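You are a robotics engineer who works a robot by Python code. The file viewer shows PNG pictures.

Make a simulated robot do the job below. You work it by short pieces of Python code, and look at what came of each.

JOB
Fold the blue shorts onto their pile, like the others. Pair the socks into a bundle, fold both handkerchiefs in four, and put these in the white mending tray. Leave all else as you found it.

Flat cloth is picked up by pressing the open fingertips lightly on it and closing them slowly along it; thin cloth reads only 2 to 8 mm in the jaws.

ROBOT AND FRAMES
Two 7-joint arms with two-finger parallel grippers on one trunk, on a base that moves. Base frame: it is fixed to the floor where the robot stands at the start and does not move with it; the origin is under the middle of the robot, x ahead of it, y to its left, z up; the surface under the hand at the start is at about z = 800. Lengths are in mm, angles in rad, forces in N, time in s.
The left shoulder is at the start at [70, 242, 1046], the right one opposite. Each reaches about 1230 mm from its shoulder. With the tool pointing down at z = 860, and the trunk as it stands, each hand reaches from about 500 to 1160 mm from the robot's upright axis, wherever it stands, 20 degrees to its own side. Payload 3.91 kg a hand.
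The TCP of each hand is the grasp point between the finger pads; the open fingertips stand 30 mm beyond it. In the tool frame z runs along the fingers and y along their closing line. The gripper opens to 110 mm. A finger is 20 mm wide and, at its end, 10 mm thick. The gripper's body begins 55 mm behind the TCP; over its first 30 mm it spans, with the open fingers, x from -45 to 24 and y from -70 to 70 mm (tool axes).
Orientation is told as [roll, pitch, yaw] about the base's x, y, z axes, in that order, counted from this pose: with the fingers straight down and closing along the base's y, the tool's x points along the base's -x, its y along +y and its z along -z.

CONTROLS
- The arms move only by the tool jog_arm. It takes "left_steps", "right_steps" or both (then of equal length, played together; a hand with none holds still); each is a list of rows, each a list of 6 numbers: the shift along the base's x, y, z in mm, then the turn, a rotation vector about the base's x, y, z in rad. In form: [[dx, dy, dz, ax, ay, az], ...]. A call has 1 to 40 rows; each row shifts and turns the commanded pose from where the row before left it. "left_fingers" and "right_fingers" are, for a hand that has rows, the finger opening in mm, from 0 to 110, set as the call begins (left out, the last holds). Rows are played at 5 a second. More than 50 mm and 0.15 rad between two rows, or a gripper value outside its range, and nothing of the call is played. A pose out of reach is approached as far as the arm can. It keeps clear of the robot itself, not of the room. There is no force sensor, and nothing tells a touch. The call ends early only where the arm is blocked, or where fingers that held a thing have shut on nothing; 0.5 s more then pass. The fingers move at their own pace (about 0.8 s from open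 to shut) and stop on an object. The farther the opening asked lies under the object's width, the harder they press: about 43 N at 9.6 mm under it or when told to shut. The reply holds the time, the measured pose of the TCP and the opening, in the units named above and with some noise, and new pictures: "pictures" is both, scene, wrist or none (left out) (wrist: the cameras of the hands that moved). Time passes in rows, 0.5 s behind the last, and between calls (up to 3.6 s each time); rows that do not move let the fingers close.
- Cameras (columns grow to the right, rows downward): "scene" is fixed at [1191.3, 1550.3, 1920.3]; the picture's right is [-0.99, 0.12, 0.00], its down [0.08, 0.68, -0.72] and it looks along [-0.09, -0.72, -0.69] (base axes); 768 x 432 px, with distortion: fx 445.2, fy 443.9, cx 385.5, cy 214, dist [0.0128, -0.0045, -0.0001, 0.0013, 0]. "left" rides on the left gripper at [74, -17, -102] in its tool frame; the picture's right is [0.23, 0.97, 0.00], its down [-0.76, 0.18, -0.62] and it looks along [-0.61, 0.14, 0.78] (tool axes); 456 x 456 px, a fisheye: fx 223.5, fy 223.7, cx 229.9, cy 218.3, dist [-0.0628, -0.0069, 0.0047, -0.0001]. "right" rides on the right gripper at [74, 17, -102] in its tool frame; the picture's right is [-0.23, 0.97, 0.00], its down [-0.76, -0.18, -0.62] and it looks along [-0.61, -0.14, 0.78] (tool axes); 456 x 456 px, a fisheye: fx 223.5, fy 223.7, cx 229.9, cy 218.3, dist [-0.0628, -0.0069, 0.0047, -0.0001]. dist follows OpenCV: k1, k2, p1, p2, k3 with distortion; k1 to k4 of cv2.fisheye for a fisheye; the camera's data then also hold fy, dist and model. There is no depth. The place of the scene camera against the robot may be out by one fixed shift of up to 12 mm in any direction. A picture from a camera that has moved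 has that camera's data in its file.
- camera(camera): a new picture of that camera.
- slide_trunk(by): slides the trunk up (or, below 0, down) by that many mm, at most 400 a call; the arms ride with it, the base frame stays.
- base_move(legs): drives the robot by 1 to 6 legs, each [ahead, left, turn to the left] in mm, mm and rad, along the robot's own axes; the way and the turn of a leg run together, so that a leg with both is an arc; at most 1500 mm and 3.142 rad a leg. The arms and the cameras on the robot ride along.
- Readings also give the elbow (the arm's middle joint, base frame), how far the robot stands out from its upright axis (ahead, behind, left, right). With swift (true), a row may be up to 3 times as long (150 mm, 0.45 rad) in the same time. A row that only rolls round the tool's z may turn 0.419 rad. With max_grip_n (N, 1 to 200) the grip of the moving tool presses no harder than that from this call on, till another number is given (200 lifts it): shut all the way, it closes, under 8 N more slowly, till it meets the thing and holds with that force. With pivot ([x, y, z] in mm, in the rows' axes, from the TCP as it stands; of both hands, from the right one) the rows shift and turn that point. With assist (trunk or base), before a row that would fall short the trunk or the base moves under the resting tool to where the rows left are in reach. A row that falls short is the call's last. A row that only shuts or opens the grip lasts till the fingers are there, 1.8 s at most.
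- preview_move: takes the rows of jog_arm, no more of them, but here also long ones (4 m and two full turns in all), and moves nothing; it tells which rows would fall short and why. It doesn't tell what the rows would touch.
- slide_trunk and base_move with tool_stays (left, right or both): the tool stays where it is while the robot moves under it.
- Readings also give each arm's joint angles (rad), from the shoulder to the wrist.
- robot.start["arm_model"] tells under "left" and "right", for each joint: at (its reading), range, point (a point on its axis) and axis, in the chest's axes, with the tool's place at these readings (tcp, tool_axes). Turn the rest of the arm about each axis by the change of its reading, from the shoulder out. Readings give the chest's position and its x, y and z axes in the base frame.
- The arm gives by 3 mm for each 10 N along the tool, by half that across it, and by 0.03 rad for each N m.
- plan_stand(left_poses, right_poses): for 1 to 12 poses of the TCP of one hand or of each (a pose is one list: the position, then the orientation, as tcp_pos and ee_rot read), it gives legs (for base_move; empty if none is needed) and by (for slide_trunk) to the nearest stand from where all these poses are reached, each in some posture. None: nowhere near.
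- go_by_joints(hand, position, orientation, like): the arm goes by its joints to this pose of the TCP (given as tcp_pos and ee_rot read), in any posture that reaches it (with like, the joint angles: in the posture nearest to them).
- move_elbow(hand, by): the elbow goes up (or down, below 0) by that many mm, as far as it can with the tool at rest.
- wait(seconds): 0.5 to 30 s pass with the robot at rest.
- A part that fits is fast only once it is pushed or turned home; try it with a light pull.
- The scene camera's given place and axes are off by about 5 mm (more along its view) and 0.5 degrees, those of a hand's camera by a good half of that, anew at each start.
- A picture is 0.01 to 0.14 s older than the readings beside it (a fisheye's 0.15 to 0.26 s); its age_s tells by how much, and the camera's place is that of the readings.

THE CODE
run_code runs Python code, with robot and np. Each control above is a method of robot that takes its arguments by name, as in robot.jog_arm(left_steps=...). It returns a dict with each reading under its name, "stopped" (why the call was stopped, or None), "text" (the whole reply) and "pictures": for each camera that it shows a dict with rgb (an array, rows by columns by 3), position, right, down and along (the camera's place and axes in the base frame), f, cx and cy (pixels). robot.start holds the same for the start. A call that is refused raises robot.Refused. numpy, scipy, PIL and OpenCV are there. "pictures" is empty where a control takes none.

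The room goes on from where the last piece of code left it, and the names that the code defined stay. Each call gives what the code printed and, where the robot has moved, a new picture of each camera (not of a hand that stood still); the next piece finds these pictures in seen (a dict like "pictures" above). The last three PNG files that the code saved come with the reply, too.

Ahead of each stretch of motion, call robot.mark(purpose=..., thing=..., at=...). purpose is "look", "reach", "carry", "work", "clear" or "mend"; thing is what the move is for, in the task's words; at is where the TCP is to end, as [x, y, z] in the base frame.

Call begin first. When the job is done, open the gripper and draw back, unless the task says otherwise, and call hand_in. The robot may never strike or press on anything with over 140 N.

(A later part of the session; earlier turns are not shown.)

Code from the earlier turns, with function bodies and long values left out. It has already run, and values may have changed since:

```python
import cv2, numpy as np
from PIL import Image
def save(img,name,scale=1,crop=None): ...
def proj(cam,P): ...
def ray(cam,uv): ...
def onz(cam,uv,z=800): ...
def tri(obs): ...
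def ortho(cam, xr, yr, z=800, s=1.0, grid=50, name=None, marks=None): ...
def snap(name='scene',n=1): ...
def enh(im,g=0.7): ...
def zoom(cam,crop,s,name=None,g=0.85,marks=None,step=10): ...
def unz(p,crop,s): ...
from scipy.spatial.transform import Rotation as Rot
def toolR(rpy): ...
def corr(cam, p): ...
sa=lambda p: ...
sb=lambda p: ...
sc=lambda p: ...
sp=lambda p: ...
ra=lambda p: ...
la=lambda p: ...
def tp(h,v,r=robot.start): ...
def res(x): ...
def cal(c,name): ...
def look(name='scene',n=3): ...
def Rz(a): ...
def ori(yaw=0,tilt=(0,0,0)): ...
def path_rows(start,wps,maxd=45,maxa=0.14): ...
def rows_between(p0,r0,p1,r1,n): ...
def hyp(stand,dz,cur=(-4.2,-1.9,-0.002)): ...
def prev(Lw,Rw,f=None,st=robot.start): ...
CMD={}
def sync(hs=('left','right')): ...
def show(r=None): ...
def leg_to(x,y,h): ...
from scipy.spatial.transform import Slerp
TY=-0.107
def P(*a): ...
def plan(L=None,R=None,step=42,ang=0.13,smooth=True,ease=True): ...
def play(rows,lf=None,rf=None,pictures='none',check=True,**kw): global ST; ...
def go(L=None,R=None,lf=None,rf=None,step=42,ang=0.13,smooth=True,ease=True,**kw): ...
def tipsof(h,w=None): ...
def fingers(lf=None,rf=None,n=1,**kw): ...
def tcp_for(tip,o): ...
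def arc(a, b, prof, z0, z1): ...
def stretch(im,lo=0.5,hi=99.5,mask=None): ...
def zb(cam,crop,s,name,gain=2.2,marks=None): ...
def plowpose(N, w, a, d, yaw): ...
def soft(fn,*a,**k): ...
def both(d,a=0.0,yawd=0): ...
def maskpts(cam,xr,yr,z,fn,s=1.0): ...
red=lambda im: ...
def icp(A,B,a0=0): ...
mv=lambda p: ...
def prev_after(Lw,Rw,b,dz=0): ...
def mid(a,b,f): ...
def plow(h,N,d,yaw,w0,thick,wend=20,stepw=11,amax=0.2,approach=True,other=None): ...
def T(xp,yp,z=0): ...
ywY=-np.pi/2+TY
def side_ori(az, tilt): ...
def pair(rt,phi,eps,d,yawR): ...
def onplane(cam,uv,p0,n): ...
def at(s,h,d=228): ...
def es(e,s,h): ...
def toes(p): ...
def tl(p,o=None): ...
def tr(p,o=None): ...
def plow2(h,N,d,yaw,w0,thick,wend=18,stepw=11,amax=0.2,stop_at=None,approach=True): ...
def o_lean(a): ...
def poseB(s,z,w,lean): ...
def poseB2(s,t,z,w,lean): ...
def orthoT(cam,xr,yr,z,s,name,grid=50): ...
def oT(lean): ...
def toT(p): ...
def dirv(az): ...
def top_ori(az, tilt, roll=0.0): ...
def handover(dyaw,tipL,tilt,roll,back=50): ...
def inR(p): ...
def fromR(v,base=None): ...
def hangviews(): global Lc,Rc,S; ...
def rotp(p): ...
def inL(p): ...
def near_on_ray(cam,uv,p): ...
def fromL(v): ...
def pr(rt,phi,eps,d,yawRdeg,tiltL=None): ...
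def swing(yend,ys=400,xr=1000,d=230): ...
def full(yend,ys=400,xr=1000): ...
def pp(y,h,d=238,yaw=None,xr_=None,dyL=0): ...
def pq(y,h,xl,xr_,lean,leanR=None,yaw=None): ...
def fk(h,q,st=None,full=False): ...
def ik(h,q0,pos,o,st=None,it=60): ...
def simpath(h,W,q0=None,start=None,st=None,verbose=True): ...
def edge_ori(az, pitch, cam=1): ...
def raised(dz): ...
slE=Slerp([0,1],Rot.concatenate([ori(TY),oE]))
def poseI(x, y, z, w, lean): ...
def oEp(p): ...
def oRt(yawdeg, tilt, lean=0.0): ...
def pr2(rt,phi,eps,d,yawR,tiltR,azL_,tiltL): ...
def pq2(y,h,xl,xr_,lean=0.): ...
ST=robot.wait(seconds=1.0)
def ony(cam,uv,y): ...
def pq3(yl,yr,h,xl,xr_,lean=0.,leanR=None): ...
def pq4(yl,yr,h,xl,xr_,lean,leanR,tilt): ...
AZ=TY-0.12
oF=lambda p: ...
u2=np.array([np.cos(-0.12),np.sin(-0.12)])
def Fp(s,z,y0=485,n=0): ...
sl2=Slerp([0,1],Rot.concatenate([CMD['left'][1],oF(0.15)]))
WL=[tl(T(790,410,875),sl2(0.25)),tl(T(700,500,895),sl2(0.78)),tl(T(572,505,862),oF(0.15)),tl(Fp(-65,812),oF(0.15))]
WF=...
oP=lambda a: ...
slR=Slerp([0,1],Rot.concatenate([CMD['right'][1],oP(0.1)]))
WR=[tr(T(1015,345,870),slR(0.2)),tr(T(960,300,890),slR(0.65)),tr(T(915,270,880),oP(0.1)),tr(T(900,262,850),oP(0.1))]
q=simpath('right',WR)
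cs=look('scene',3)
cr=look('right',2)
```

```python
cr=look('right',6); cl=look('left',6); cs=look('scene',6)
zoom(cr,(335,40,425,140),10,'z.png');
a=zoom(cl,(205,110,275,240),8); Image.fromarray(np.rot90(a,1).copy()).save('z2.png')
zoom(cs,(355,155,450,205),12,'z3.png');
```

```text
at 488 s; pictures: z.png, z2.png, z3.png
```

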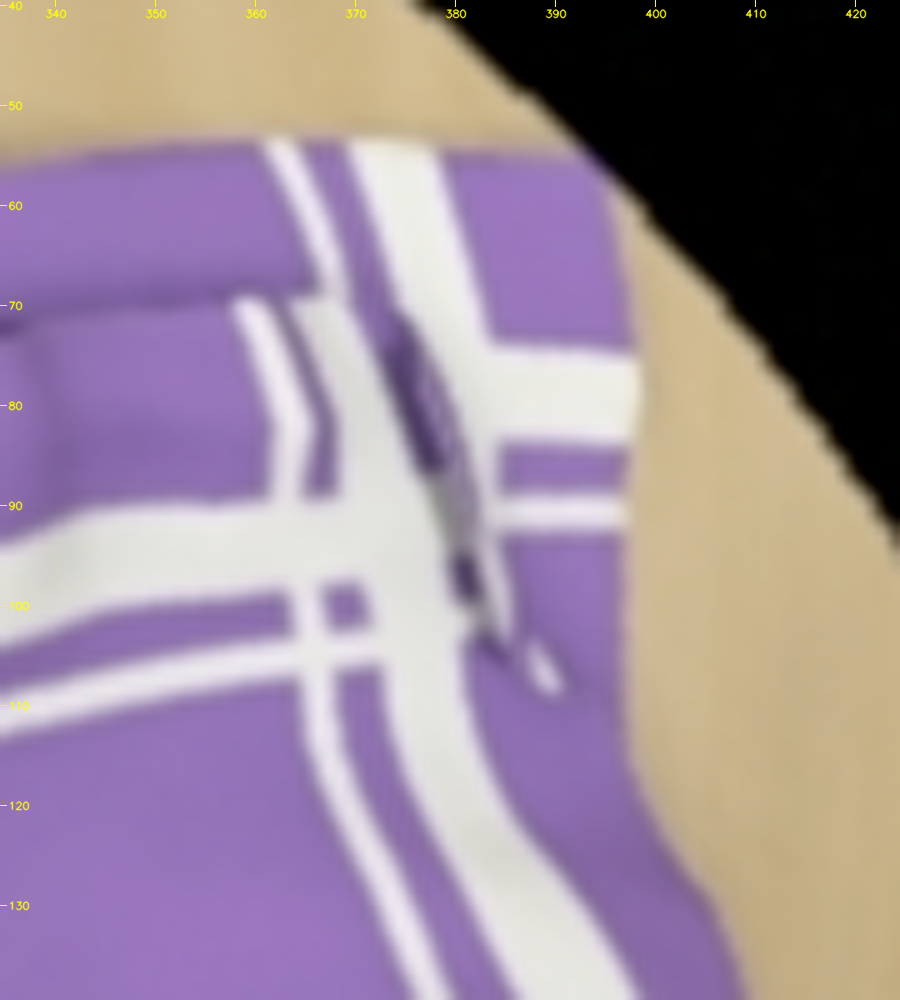

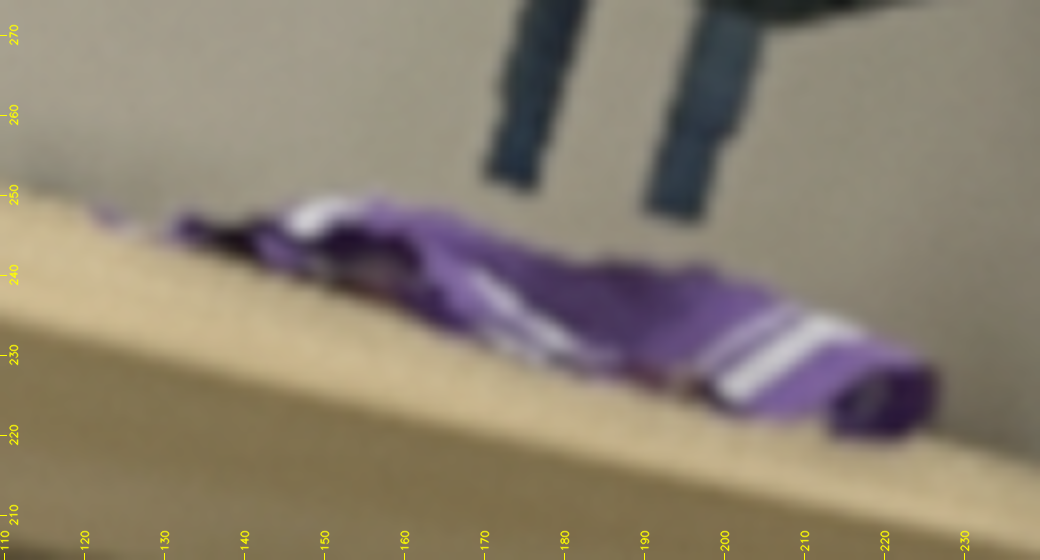

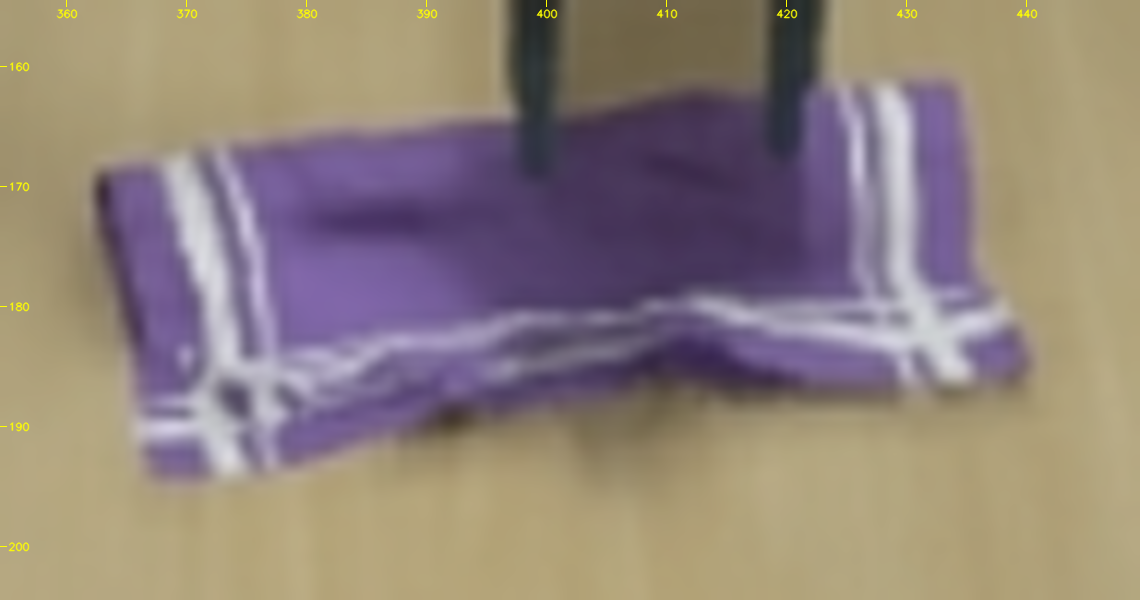

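```python
pts=np.array([T(1042,342,803),T(1042,342,826),T(1042,310,803),T(1068,366,801)])
a=zoom(cl,(230,110,270,170),16,marks=proj(cl,pts)); Image.fromarray(np.rot90(a,1).copy()).save('z2.png')
zoom(cs,(360,175,390,200),30,'z3.png',marks=proj(cs,pts));
zoom(cr,(335,40,425,140),10,'z.png',marks=proj(cr,pts));
print(toT(cr['position']),toT(cl['position']))
```

```text
[910. 334. 979.] [432. 582. 814.]
at 488 s; pictures: z2.png, z3.png, z.png
```

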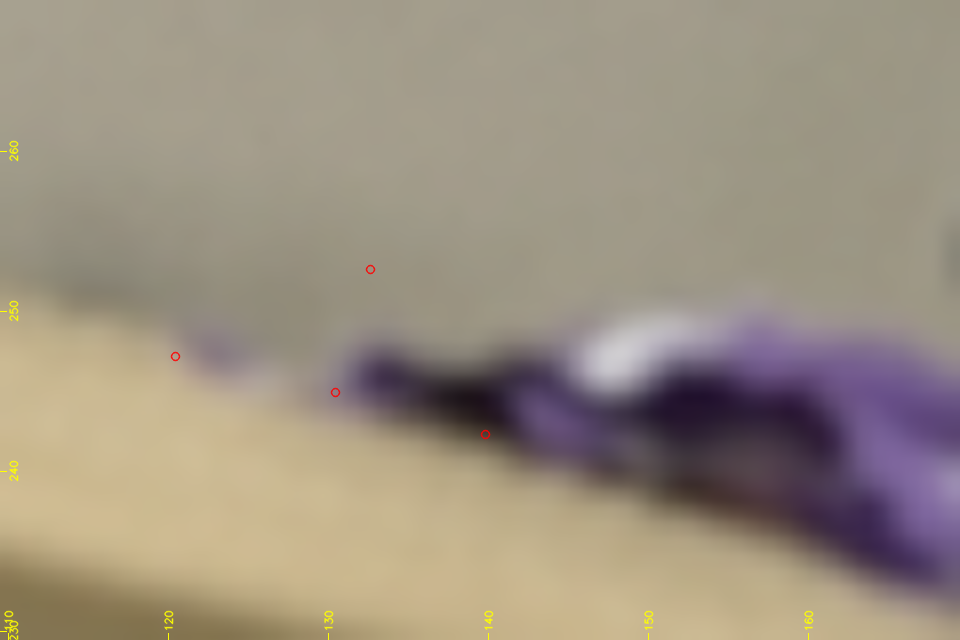

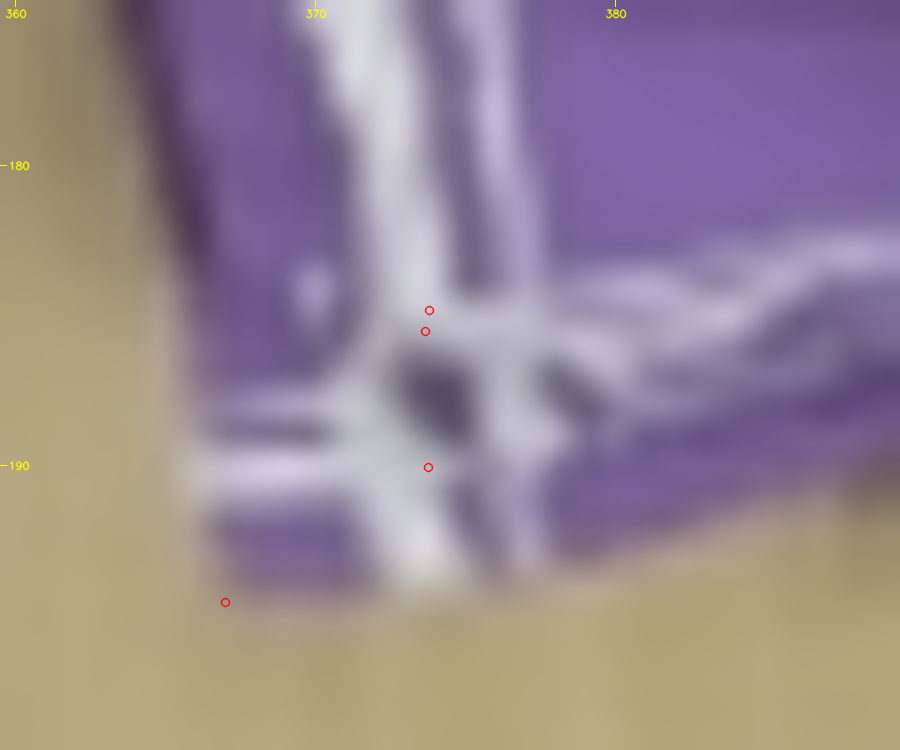

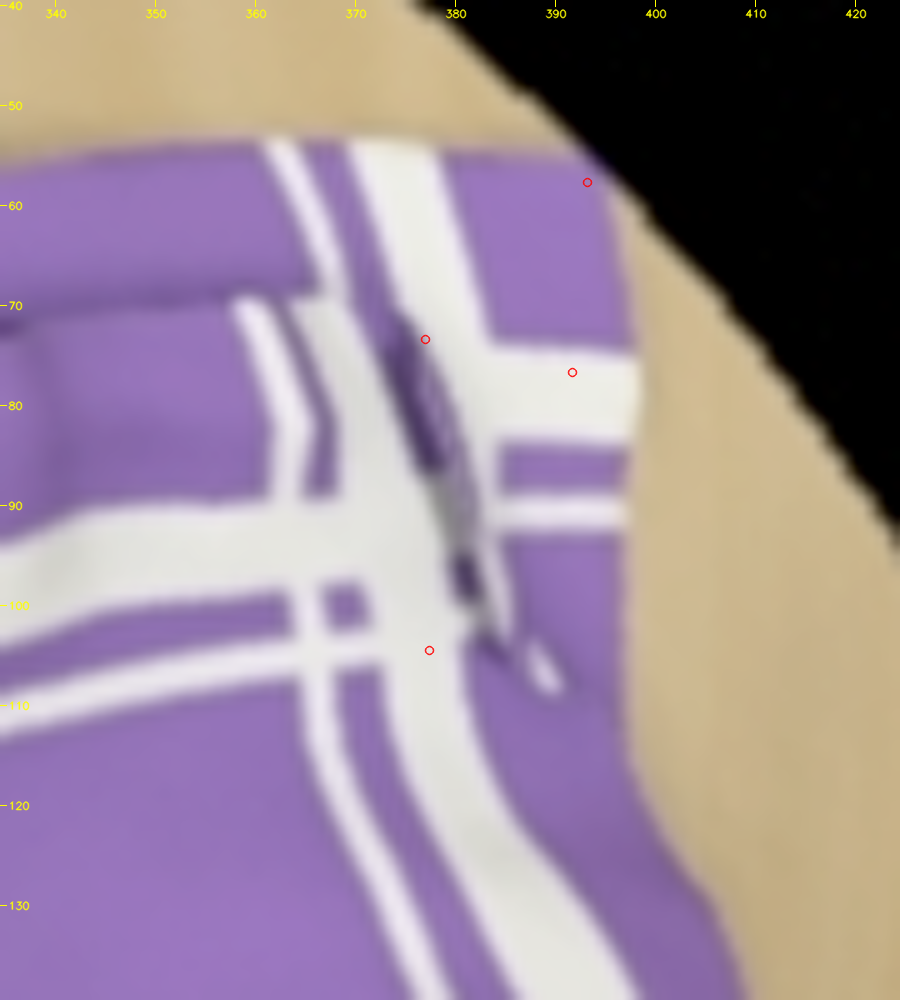

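```python
robot.mark(purpose='work',thing='purple handkerchief',at=T(678,481,831).tolist())
go(R=[tr(T(890,255,815),oP(0.1)),tr(T(890,255,801.0),oP(0.1))],step=16)
print(toT(tp('right',(0,0,30),ST)), tp('right',(0,0,30),ST))
go(R=[tr(T(850,298,801.0),oP(0.07))],step=16)
cr=look('right',2); orthoT(cr,(700,1100),(150,450),804,2.4,'o1.png',grid=25)
show()
```

```text
[889. 254. 802.] [910.85  157.85  802.301]
left [572.7, 437.6, 817.6] [1.421, 0.0, -1.799] w 63.6 cmd [573.  437.6 816.5] q [ 0.47  1.18 -2.12  2.21 -1.41 -1.62  0.6 ] elb [535.0, 844.0, 1154.0]
right [876.1, 205.2, 832.1] [-0.002, -0.007, -1.6] w 70.4 cmd [877.  205.5 831. ] q [ 1.4   0.15 -2.06  1.7  -1.84  1.1  -0.04] elb [803.0, -232.0, 1265.0]
t 491.2 base [260.7, 152.4, -0.164] chest [269.0, 154.4, 1374.4]
at 491 s; pictures: scene, right, o1.png
```

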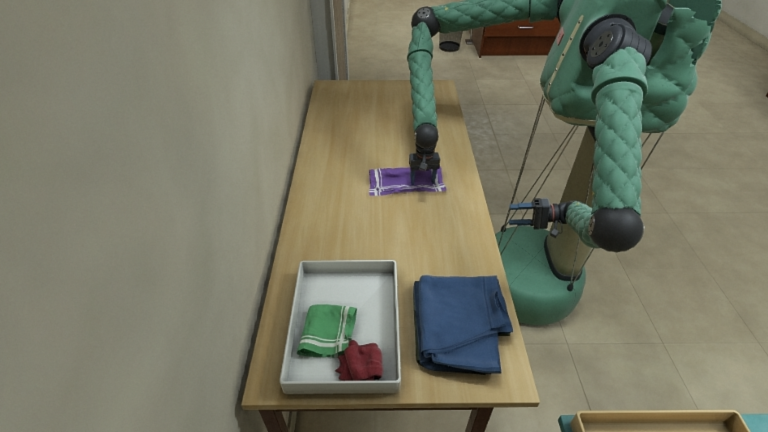

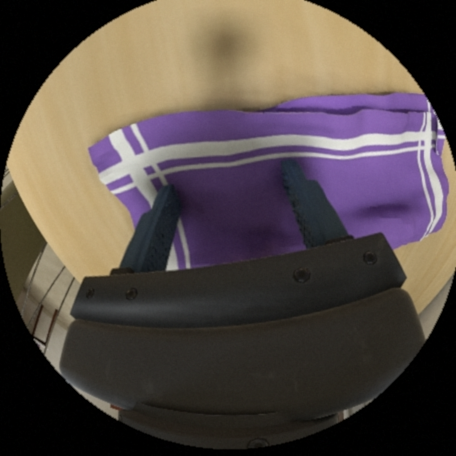

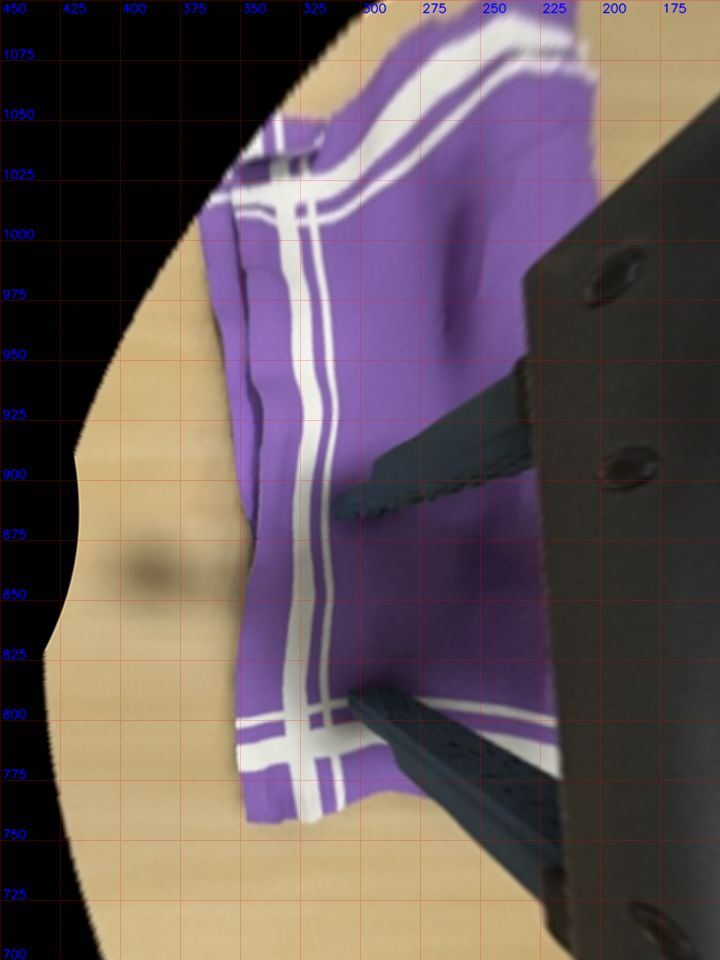

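```python
robot.mark(purpose='mend',thing='purple handkerchief',at=T(872,277,830).tolist())
go(R=[tr(T(858,291,810),oP(0.07)),tr(T(872,277,809),oP(0.05)),tr(T(872,277,799.8),oP(0.05))],step=14)
print(toT(tp('right',(0,0,30),ST)), tp('right',(0,0,30),ST))
robot.mark(purpose='work',thing='purple handkerchief',at=T(680,481,830).tolist())
go(R=[tr(T(775,380,799.8),oP(0.0))],step=22)
cr=look('right',2); orthoT(cr,(620,1020),(230,530),804,2.4,'o1.png',grid=25)
cs=look('scene',3); orthoT(cs,(580,1030),(200,550),801,2.2,'o.png',grid=25)
print(toT(tp('right',(0,0,30),ST)), tp('right',(0,0,30),ST))
```

```text
[871. 276. 802.] [895.777 181.646 801.6  ]
[774. 380. 802.] [810.078 294.991 801.601]
at 495 s; pictures: scene, right, o1.png, o.png
```

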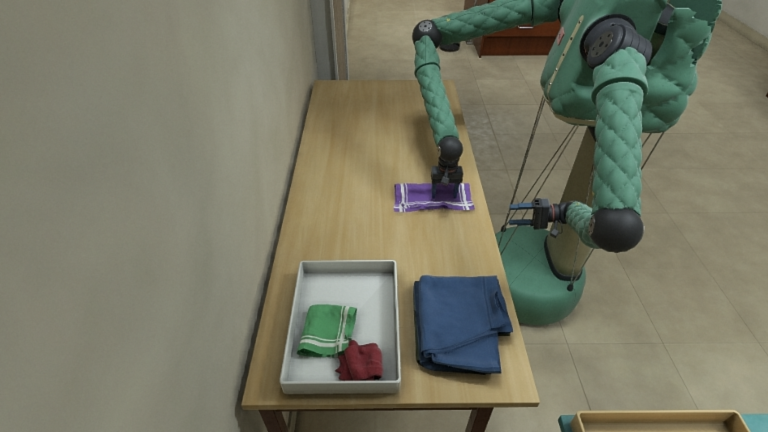

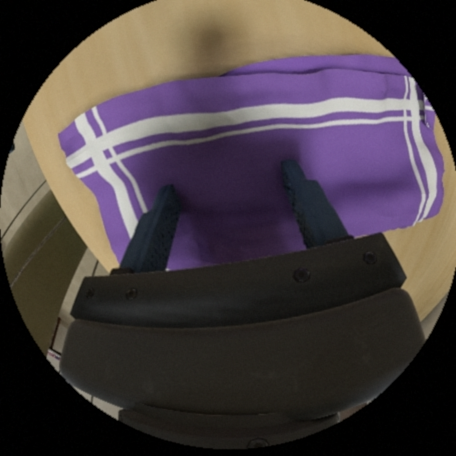

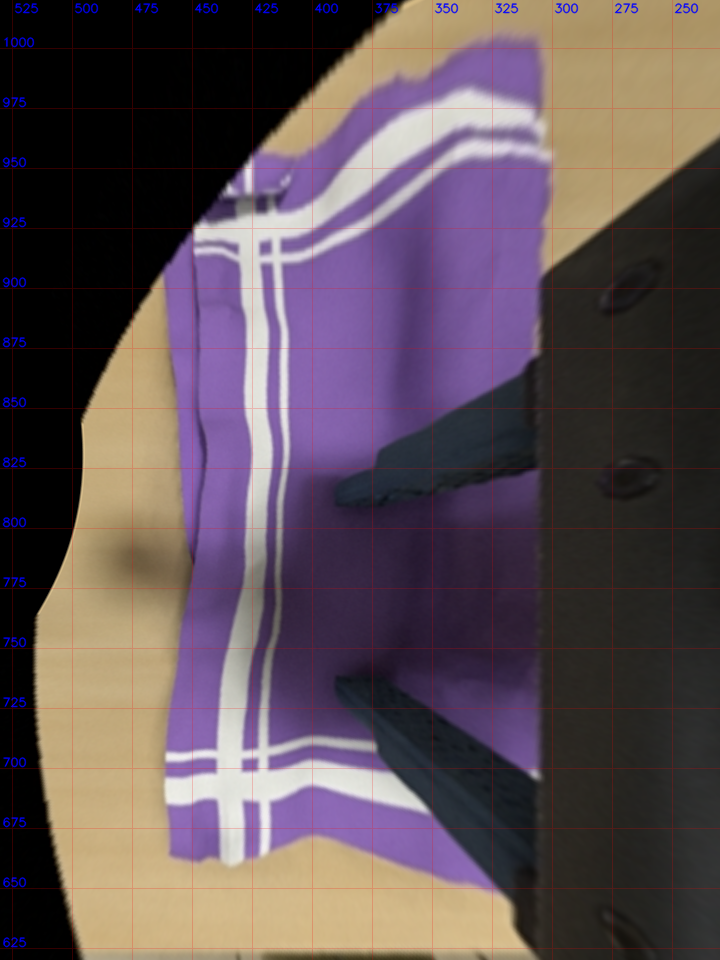

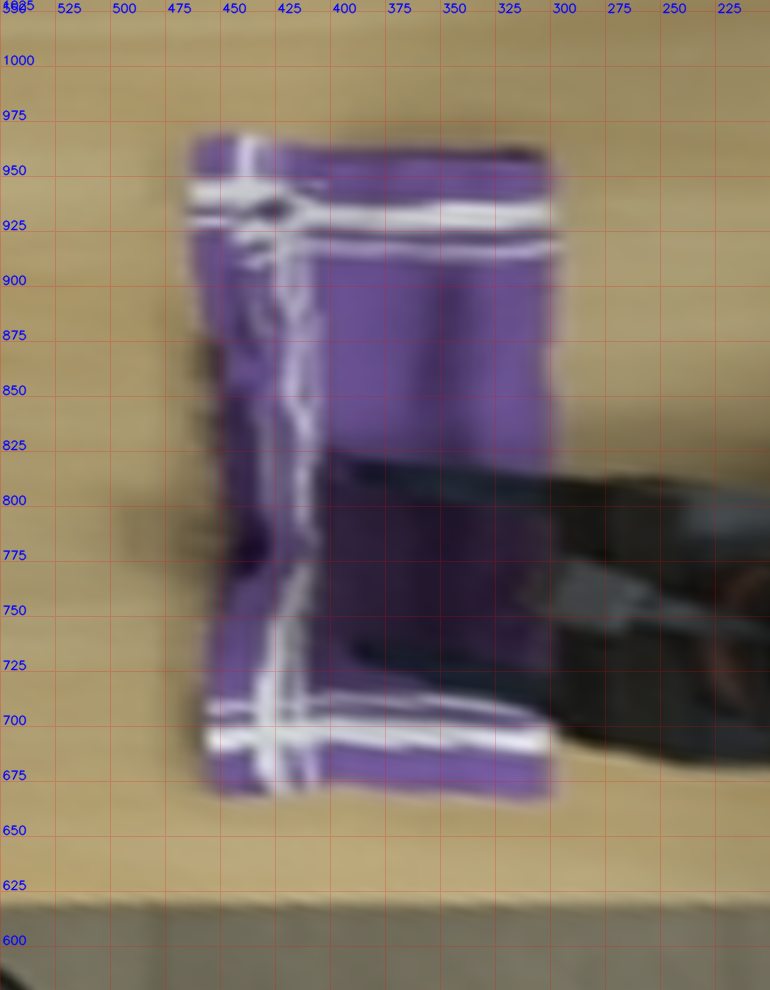

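```python
robot.mark(purpose='work',thing='purple handkerchief',at=T(685,470,830).tolist())
go(R=[tr(T(685,470,799.8),oP(-0.11))],step=22)
cr=look('right',2); orthoT(cr,(540,940),(330,630),804,2.4,'o1.png',grid=25)
cs=look('scene',3); orthoT(cs,(500,950),(300,650),801,2.2,'o.png',grid=25)
cl=look('left',3)
Image.fromarray(np.rot90(cv2.resize(cl['rgb'][60:330,110:340],None,fx=4,fy=4,interpolation=cv2.INTER_CUBIC),1).copy()).save('w.png')
print(toT(tp('right',(0,0,30),ST)), tp('right',(0,0,30),ST))
```

```text
[685. 469. 802.] [730.785 393.349 801.601]
at 496 s; pictures: scene, right, o1.png, o.png, w.png
```

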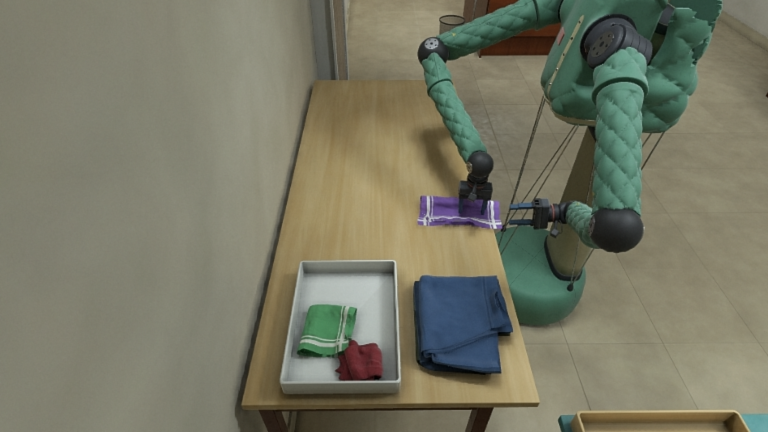

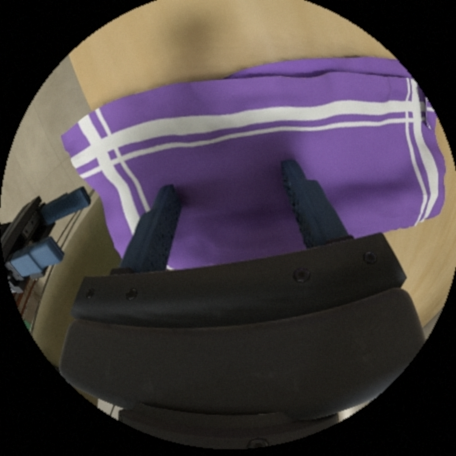

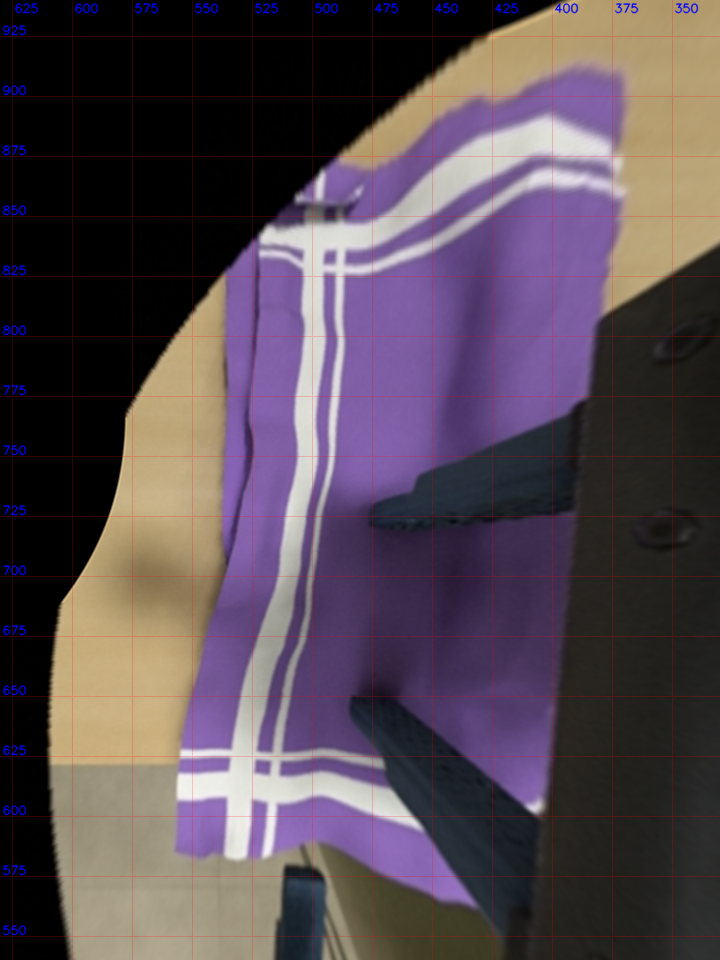

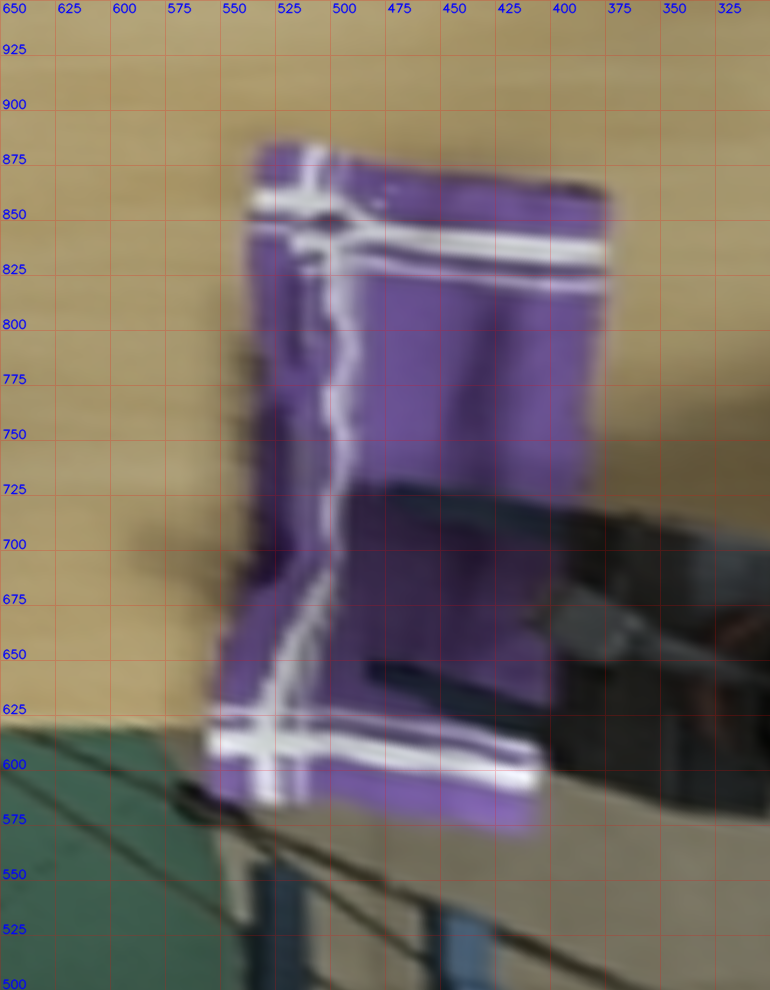

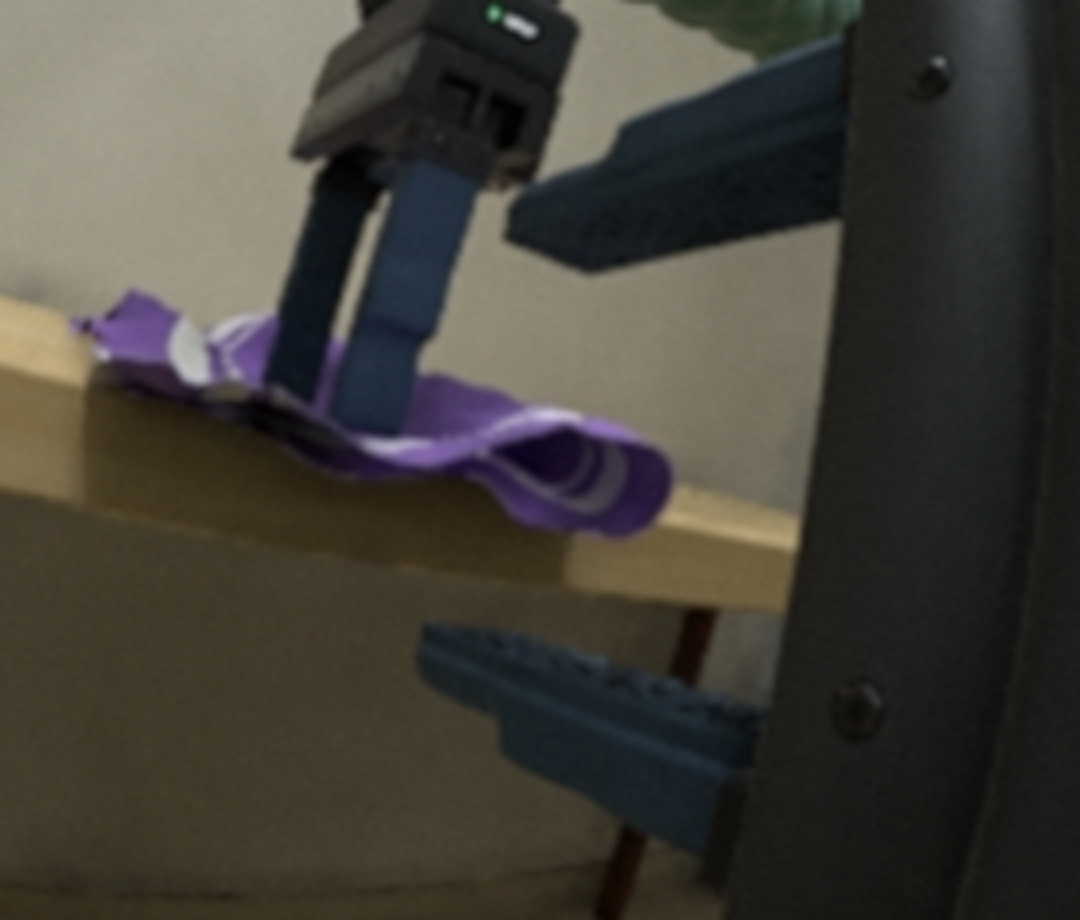

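```python
robot.mark(purpose='reach',thing='purple handkerchief',at=tl(Fp(-2,803.5),oF(0.15))[0].tolist())
go(L=[tl(Fp(-2,803.5),oF(0.15))],step=18)
soft(fingers,lf=0,n=1,max_grip_n=200)
show(); print(toT(tp('left',(0,0,30),ST)))
cl=look('left',3); cr=look('right',2)
Image.fromarray(np.rot90(cv2.resize(cl['rgb'][40:310,110:340],None,fx=4,fy=4,interpolation=cv2.INTER_CUBIC),1).copy()).save('w.png')
zoom(cr,(0,80,220,300),4,'z.png');
```

```text
left [634.2, 423.8, 808.9] [1.419, -0.002, -1.799] w 2.0 cmd [634.4 423.5 808. ] q [ 0.55  1.16 -2.07  2.18 -1.31 -1.54  0.6 ] elb [556.0, 837.0, 1155.0]
right [730.8, 393.6, 831.6] [-0.002, -0.009, -1.782] w 70.4 cmd [731.3 394.2 829.8] q [ 1.29 -0.15 -2.03  1.7  -1.93  1.22  0.46] elb [805.0, -67.0, 1211.0]
t 499.0 base [260.7, 152.4, -0.164] chest [268.8, 156.3, 1374.1]
[615. 486. 804.]
at 499 s; pictures: scene, left, w.png, z.png
```

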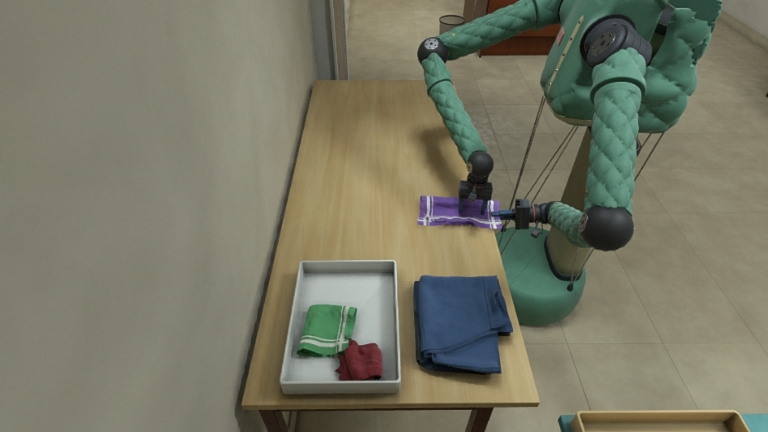

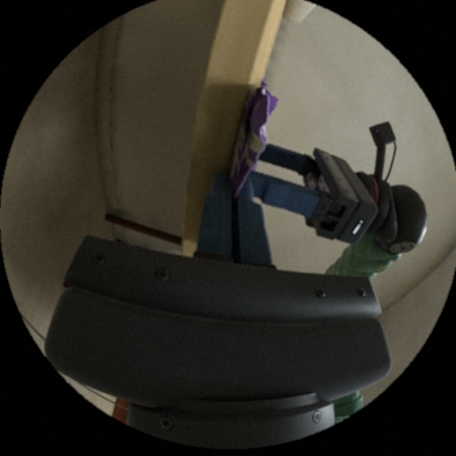

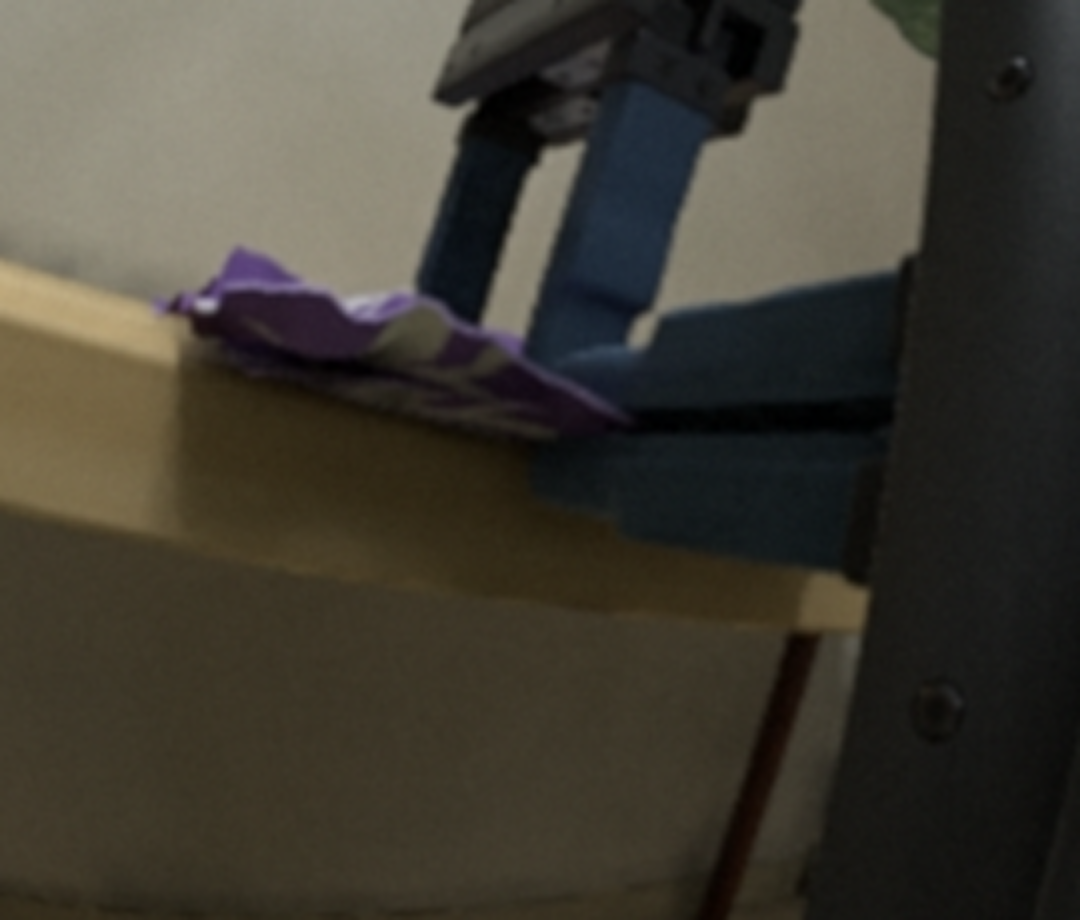

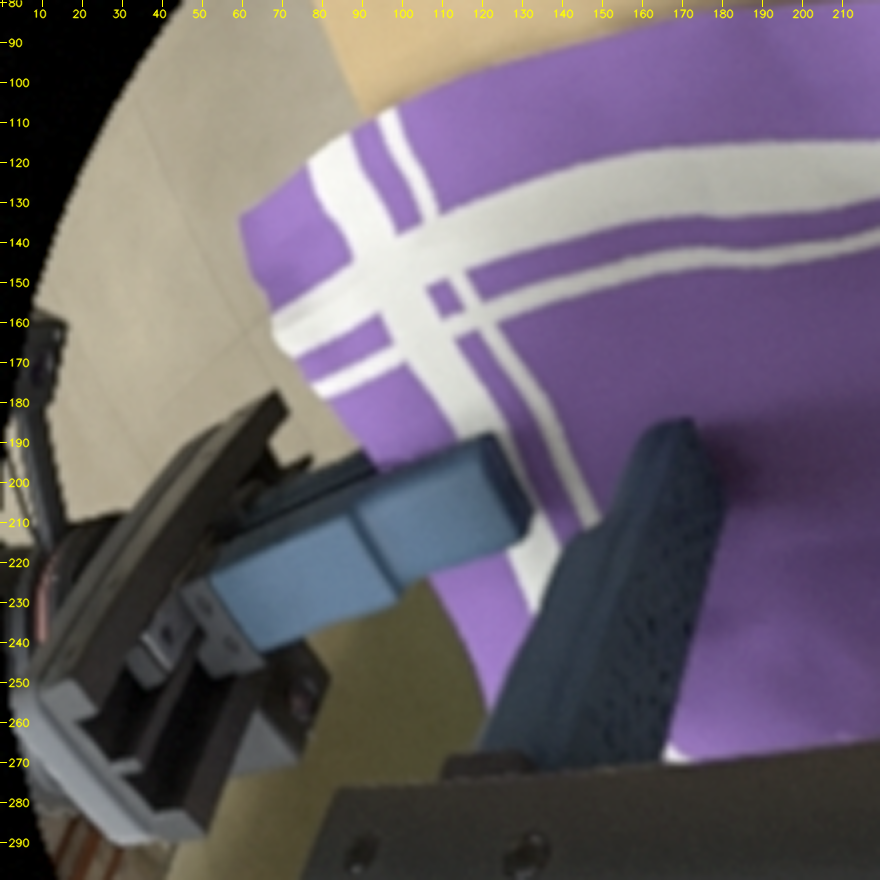

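```python
robot.mark(purpose='clear',thing='purple handkerchief',at=T(800,290,930).tolist())
go(R=[tr(T(688,466,840),oP(-0.13)),tr(T(730,380,890),oP(-0.5)),tr(T(800,280,900),oP(-1.0))])
robot.mark(purpose='work',thing='purple handkerchief',at=tl(Fp(200,842),oF(1.85))[0].tolist())
WF=[tl(Fp(2,818),oF(0.2)),tl(Fp(18,848),oF(0.42)),tl(Fp(65,882),oF(0.76)),tl(Fp(120,893),oF(1.15)),tl(Fp(172,872),oF(1.6)),tl(Fp(200,842),oF(1.85))]
go(L=WF,step=26,ang=0.11)
show(); print(toT(tp('left',(0,0,30),ST)))
cs=look('scene',3); orthoT(cs,(560,1010),(300,650),801,2.2,'o.png',grid=25)
cl=look('left',3)
Image.fromarray(cv2.resize(cl['rgb'],None,fx=2.2,fy=2.2,interpolation=cv2.INTER_CUBIC)).save('w.png')
orthoT(cl,(640,960),(350,620),802,3,'o1.png',grid=25)
```

```text
left [868.2, 369.5, 871.7] [-0.274, -0.009, -1.801] w 2.0 cmd [868.2 369.5 870.8] q [ 1.27  1.03 -1.85  2.    1.41 -1.31 -0.65] elb [725.0, 773.0, 1274.0]
right [824.9, 192.5, 931.6] [-0.005, -0.003, -2.674] w 70.4 cmd [825.3 193.  930. ] q [ 1.39  0.26 -1.89  1.94 -1.87  1.3   1.12] elb [786.0, -289.0, 1270.0]
t 505.2 base [260.7, 152.4, -0.164] chest [272.6, 152.9, 1374.5]
[816. 461. 843.]
at 505 s; pictures: scene, right, left, o.png, w.png, o1.png
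```

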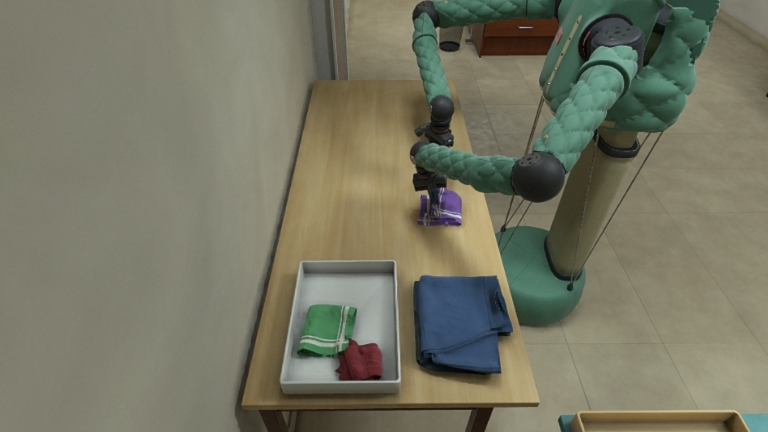

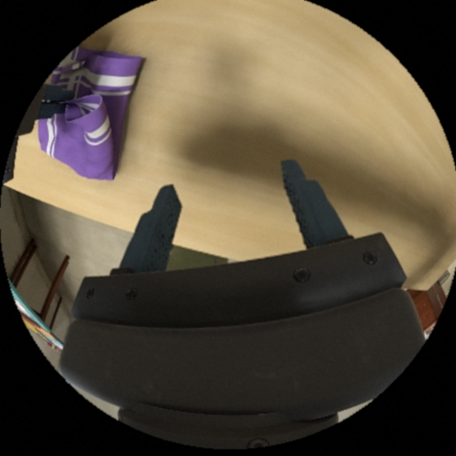

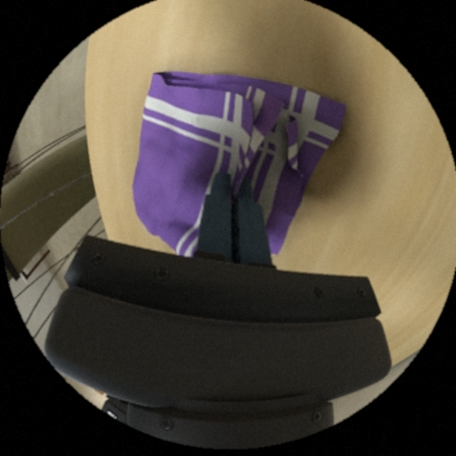

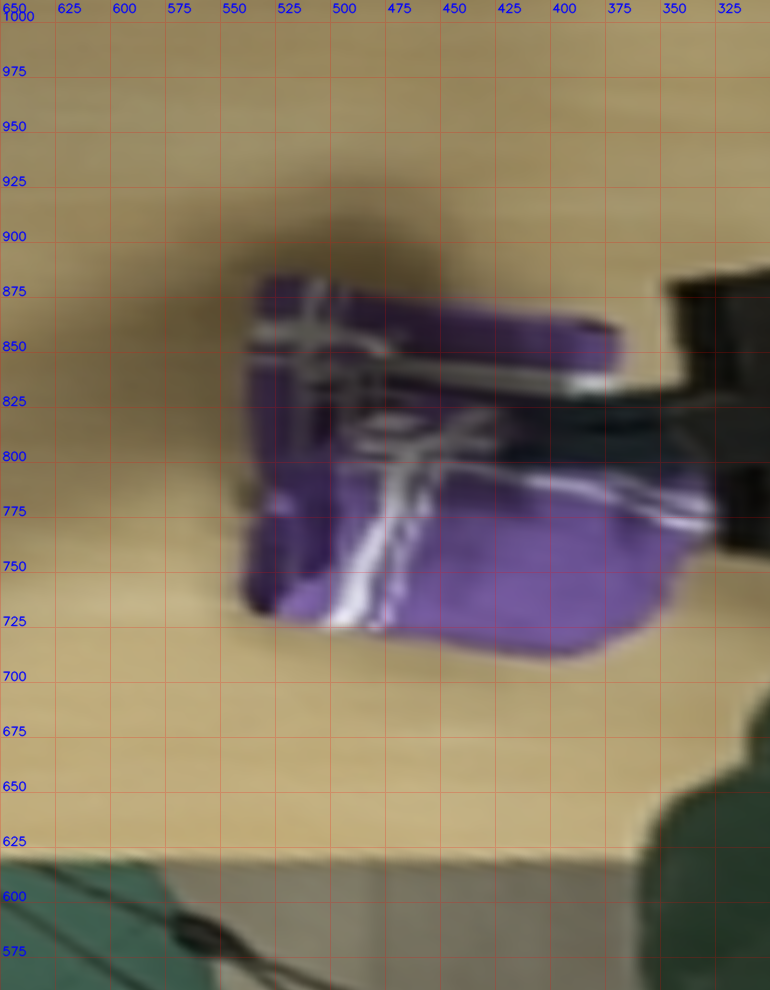

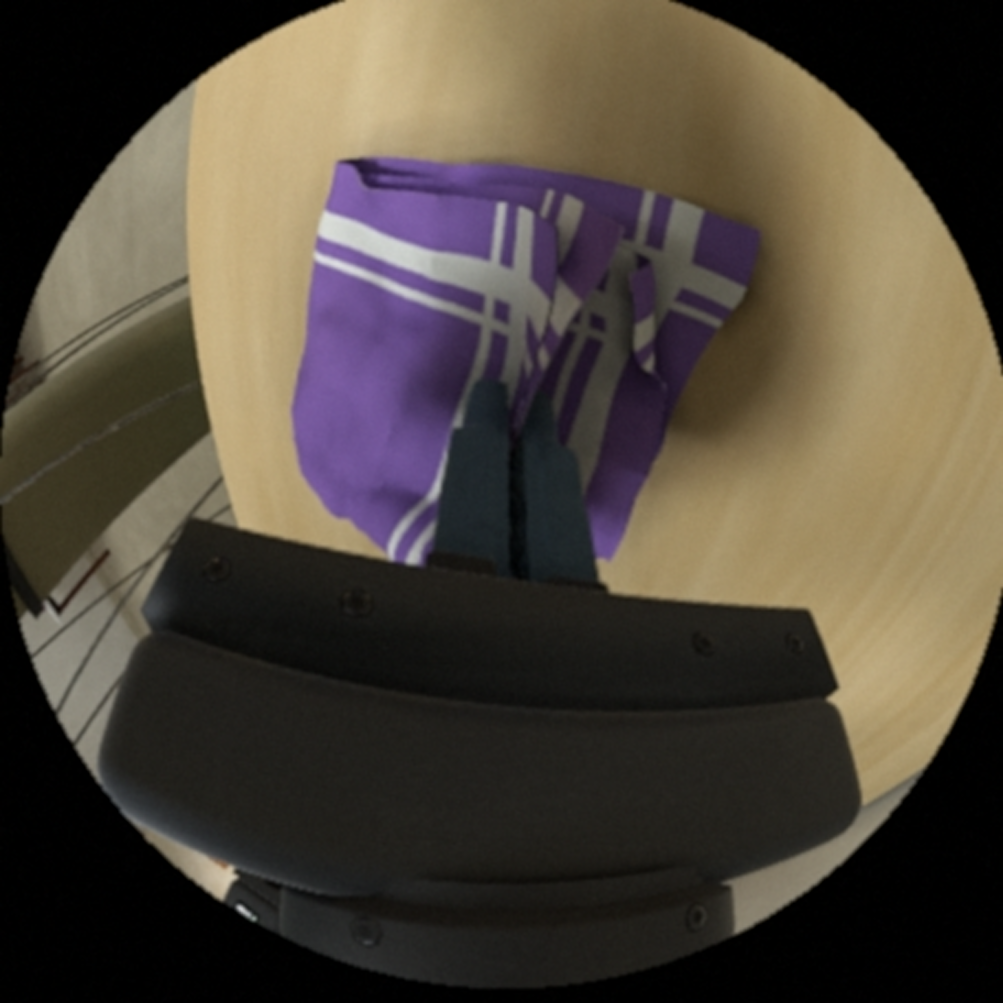

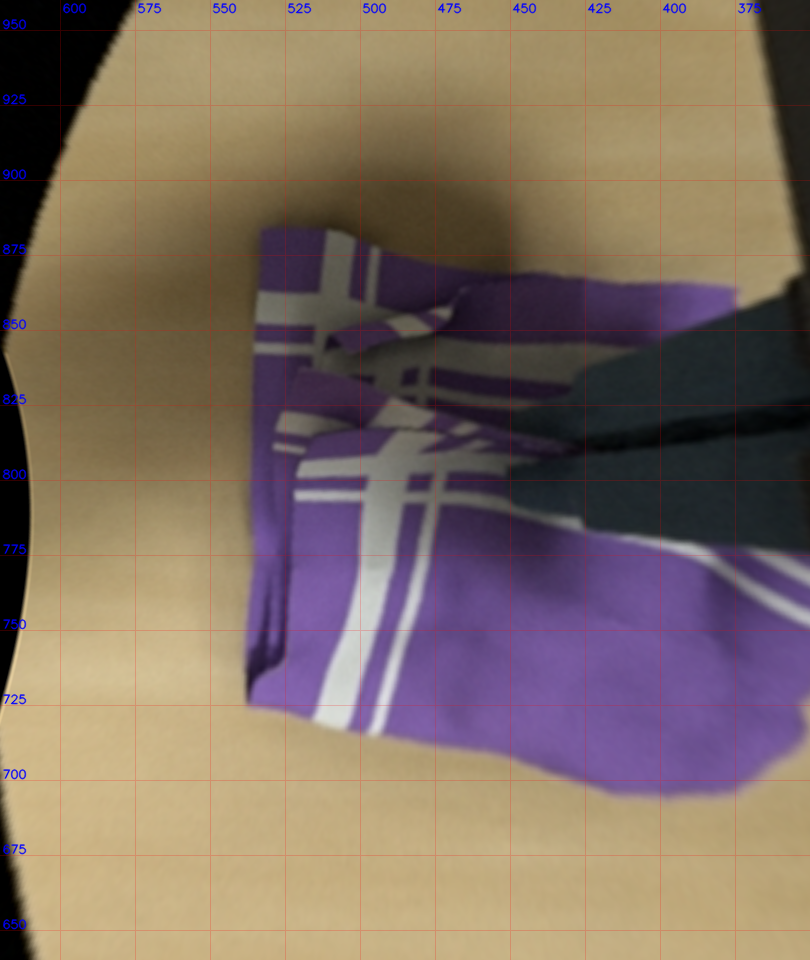

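```python
cr=look('right',4)
zoom(cr,(10,30,170,200),6,'z.png',marks=proj(cr,np.array([T(864,375,801),T(816,461,843),T(720,390,801)])));
zoom(cs,(405,170,475,235),14,'z3.png');
print(toT(cr['position']),toT(cl['position']))
```

```text
[ 869.  303. 1029.] [842. 534. 971.]
at 505 s; pictures: z.png, z3.png
```

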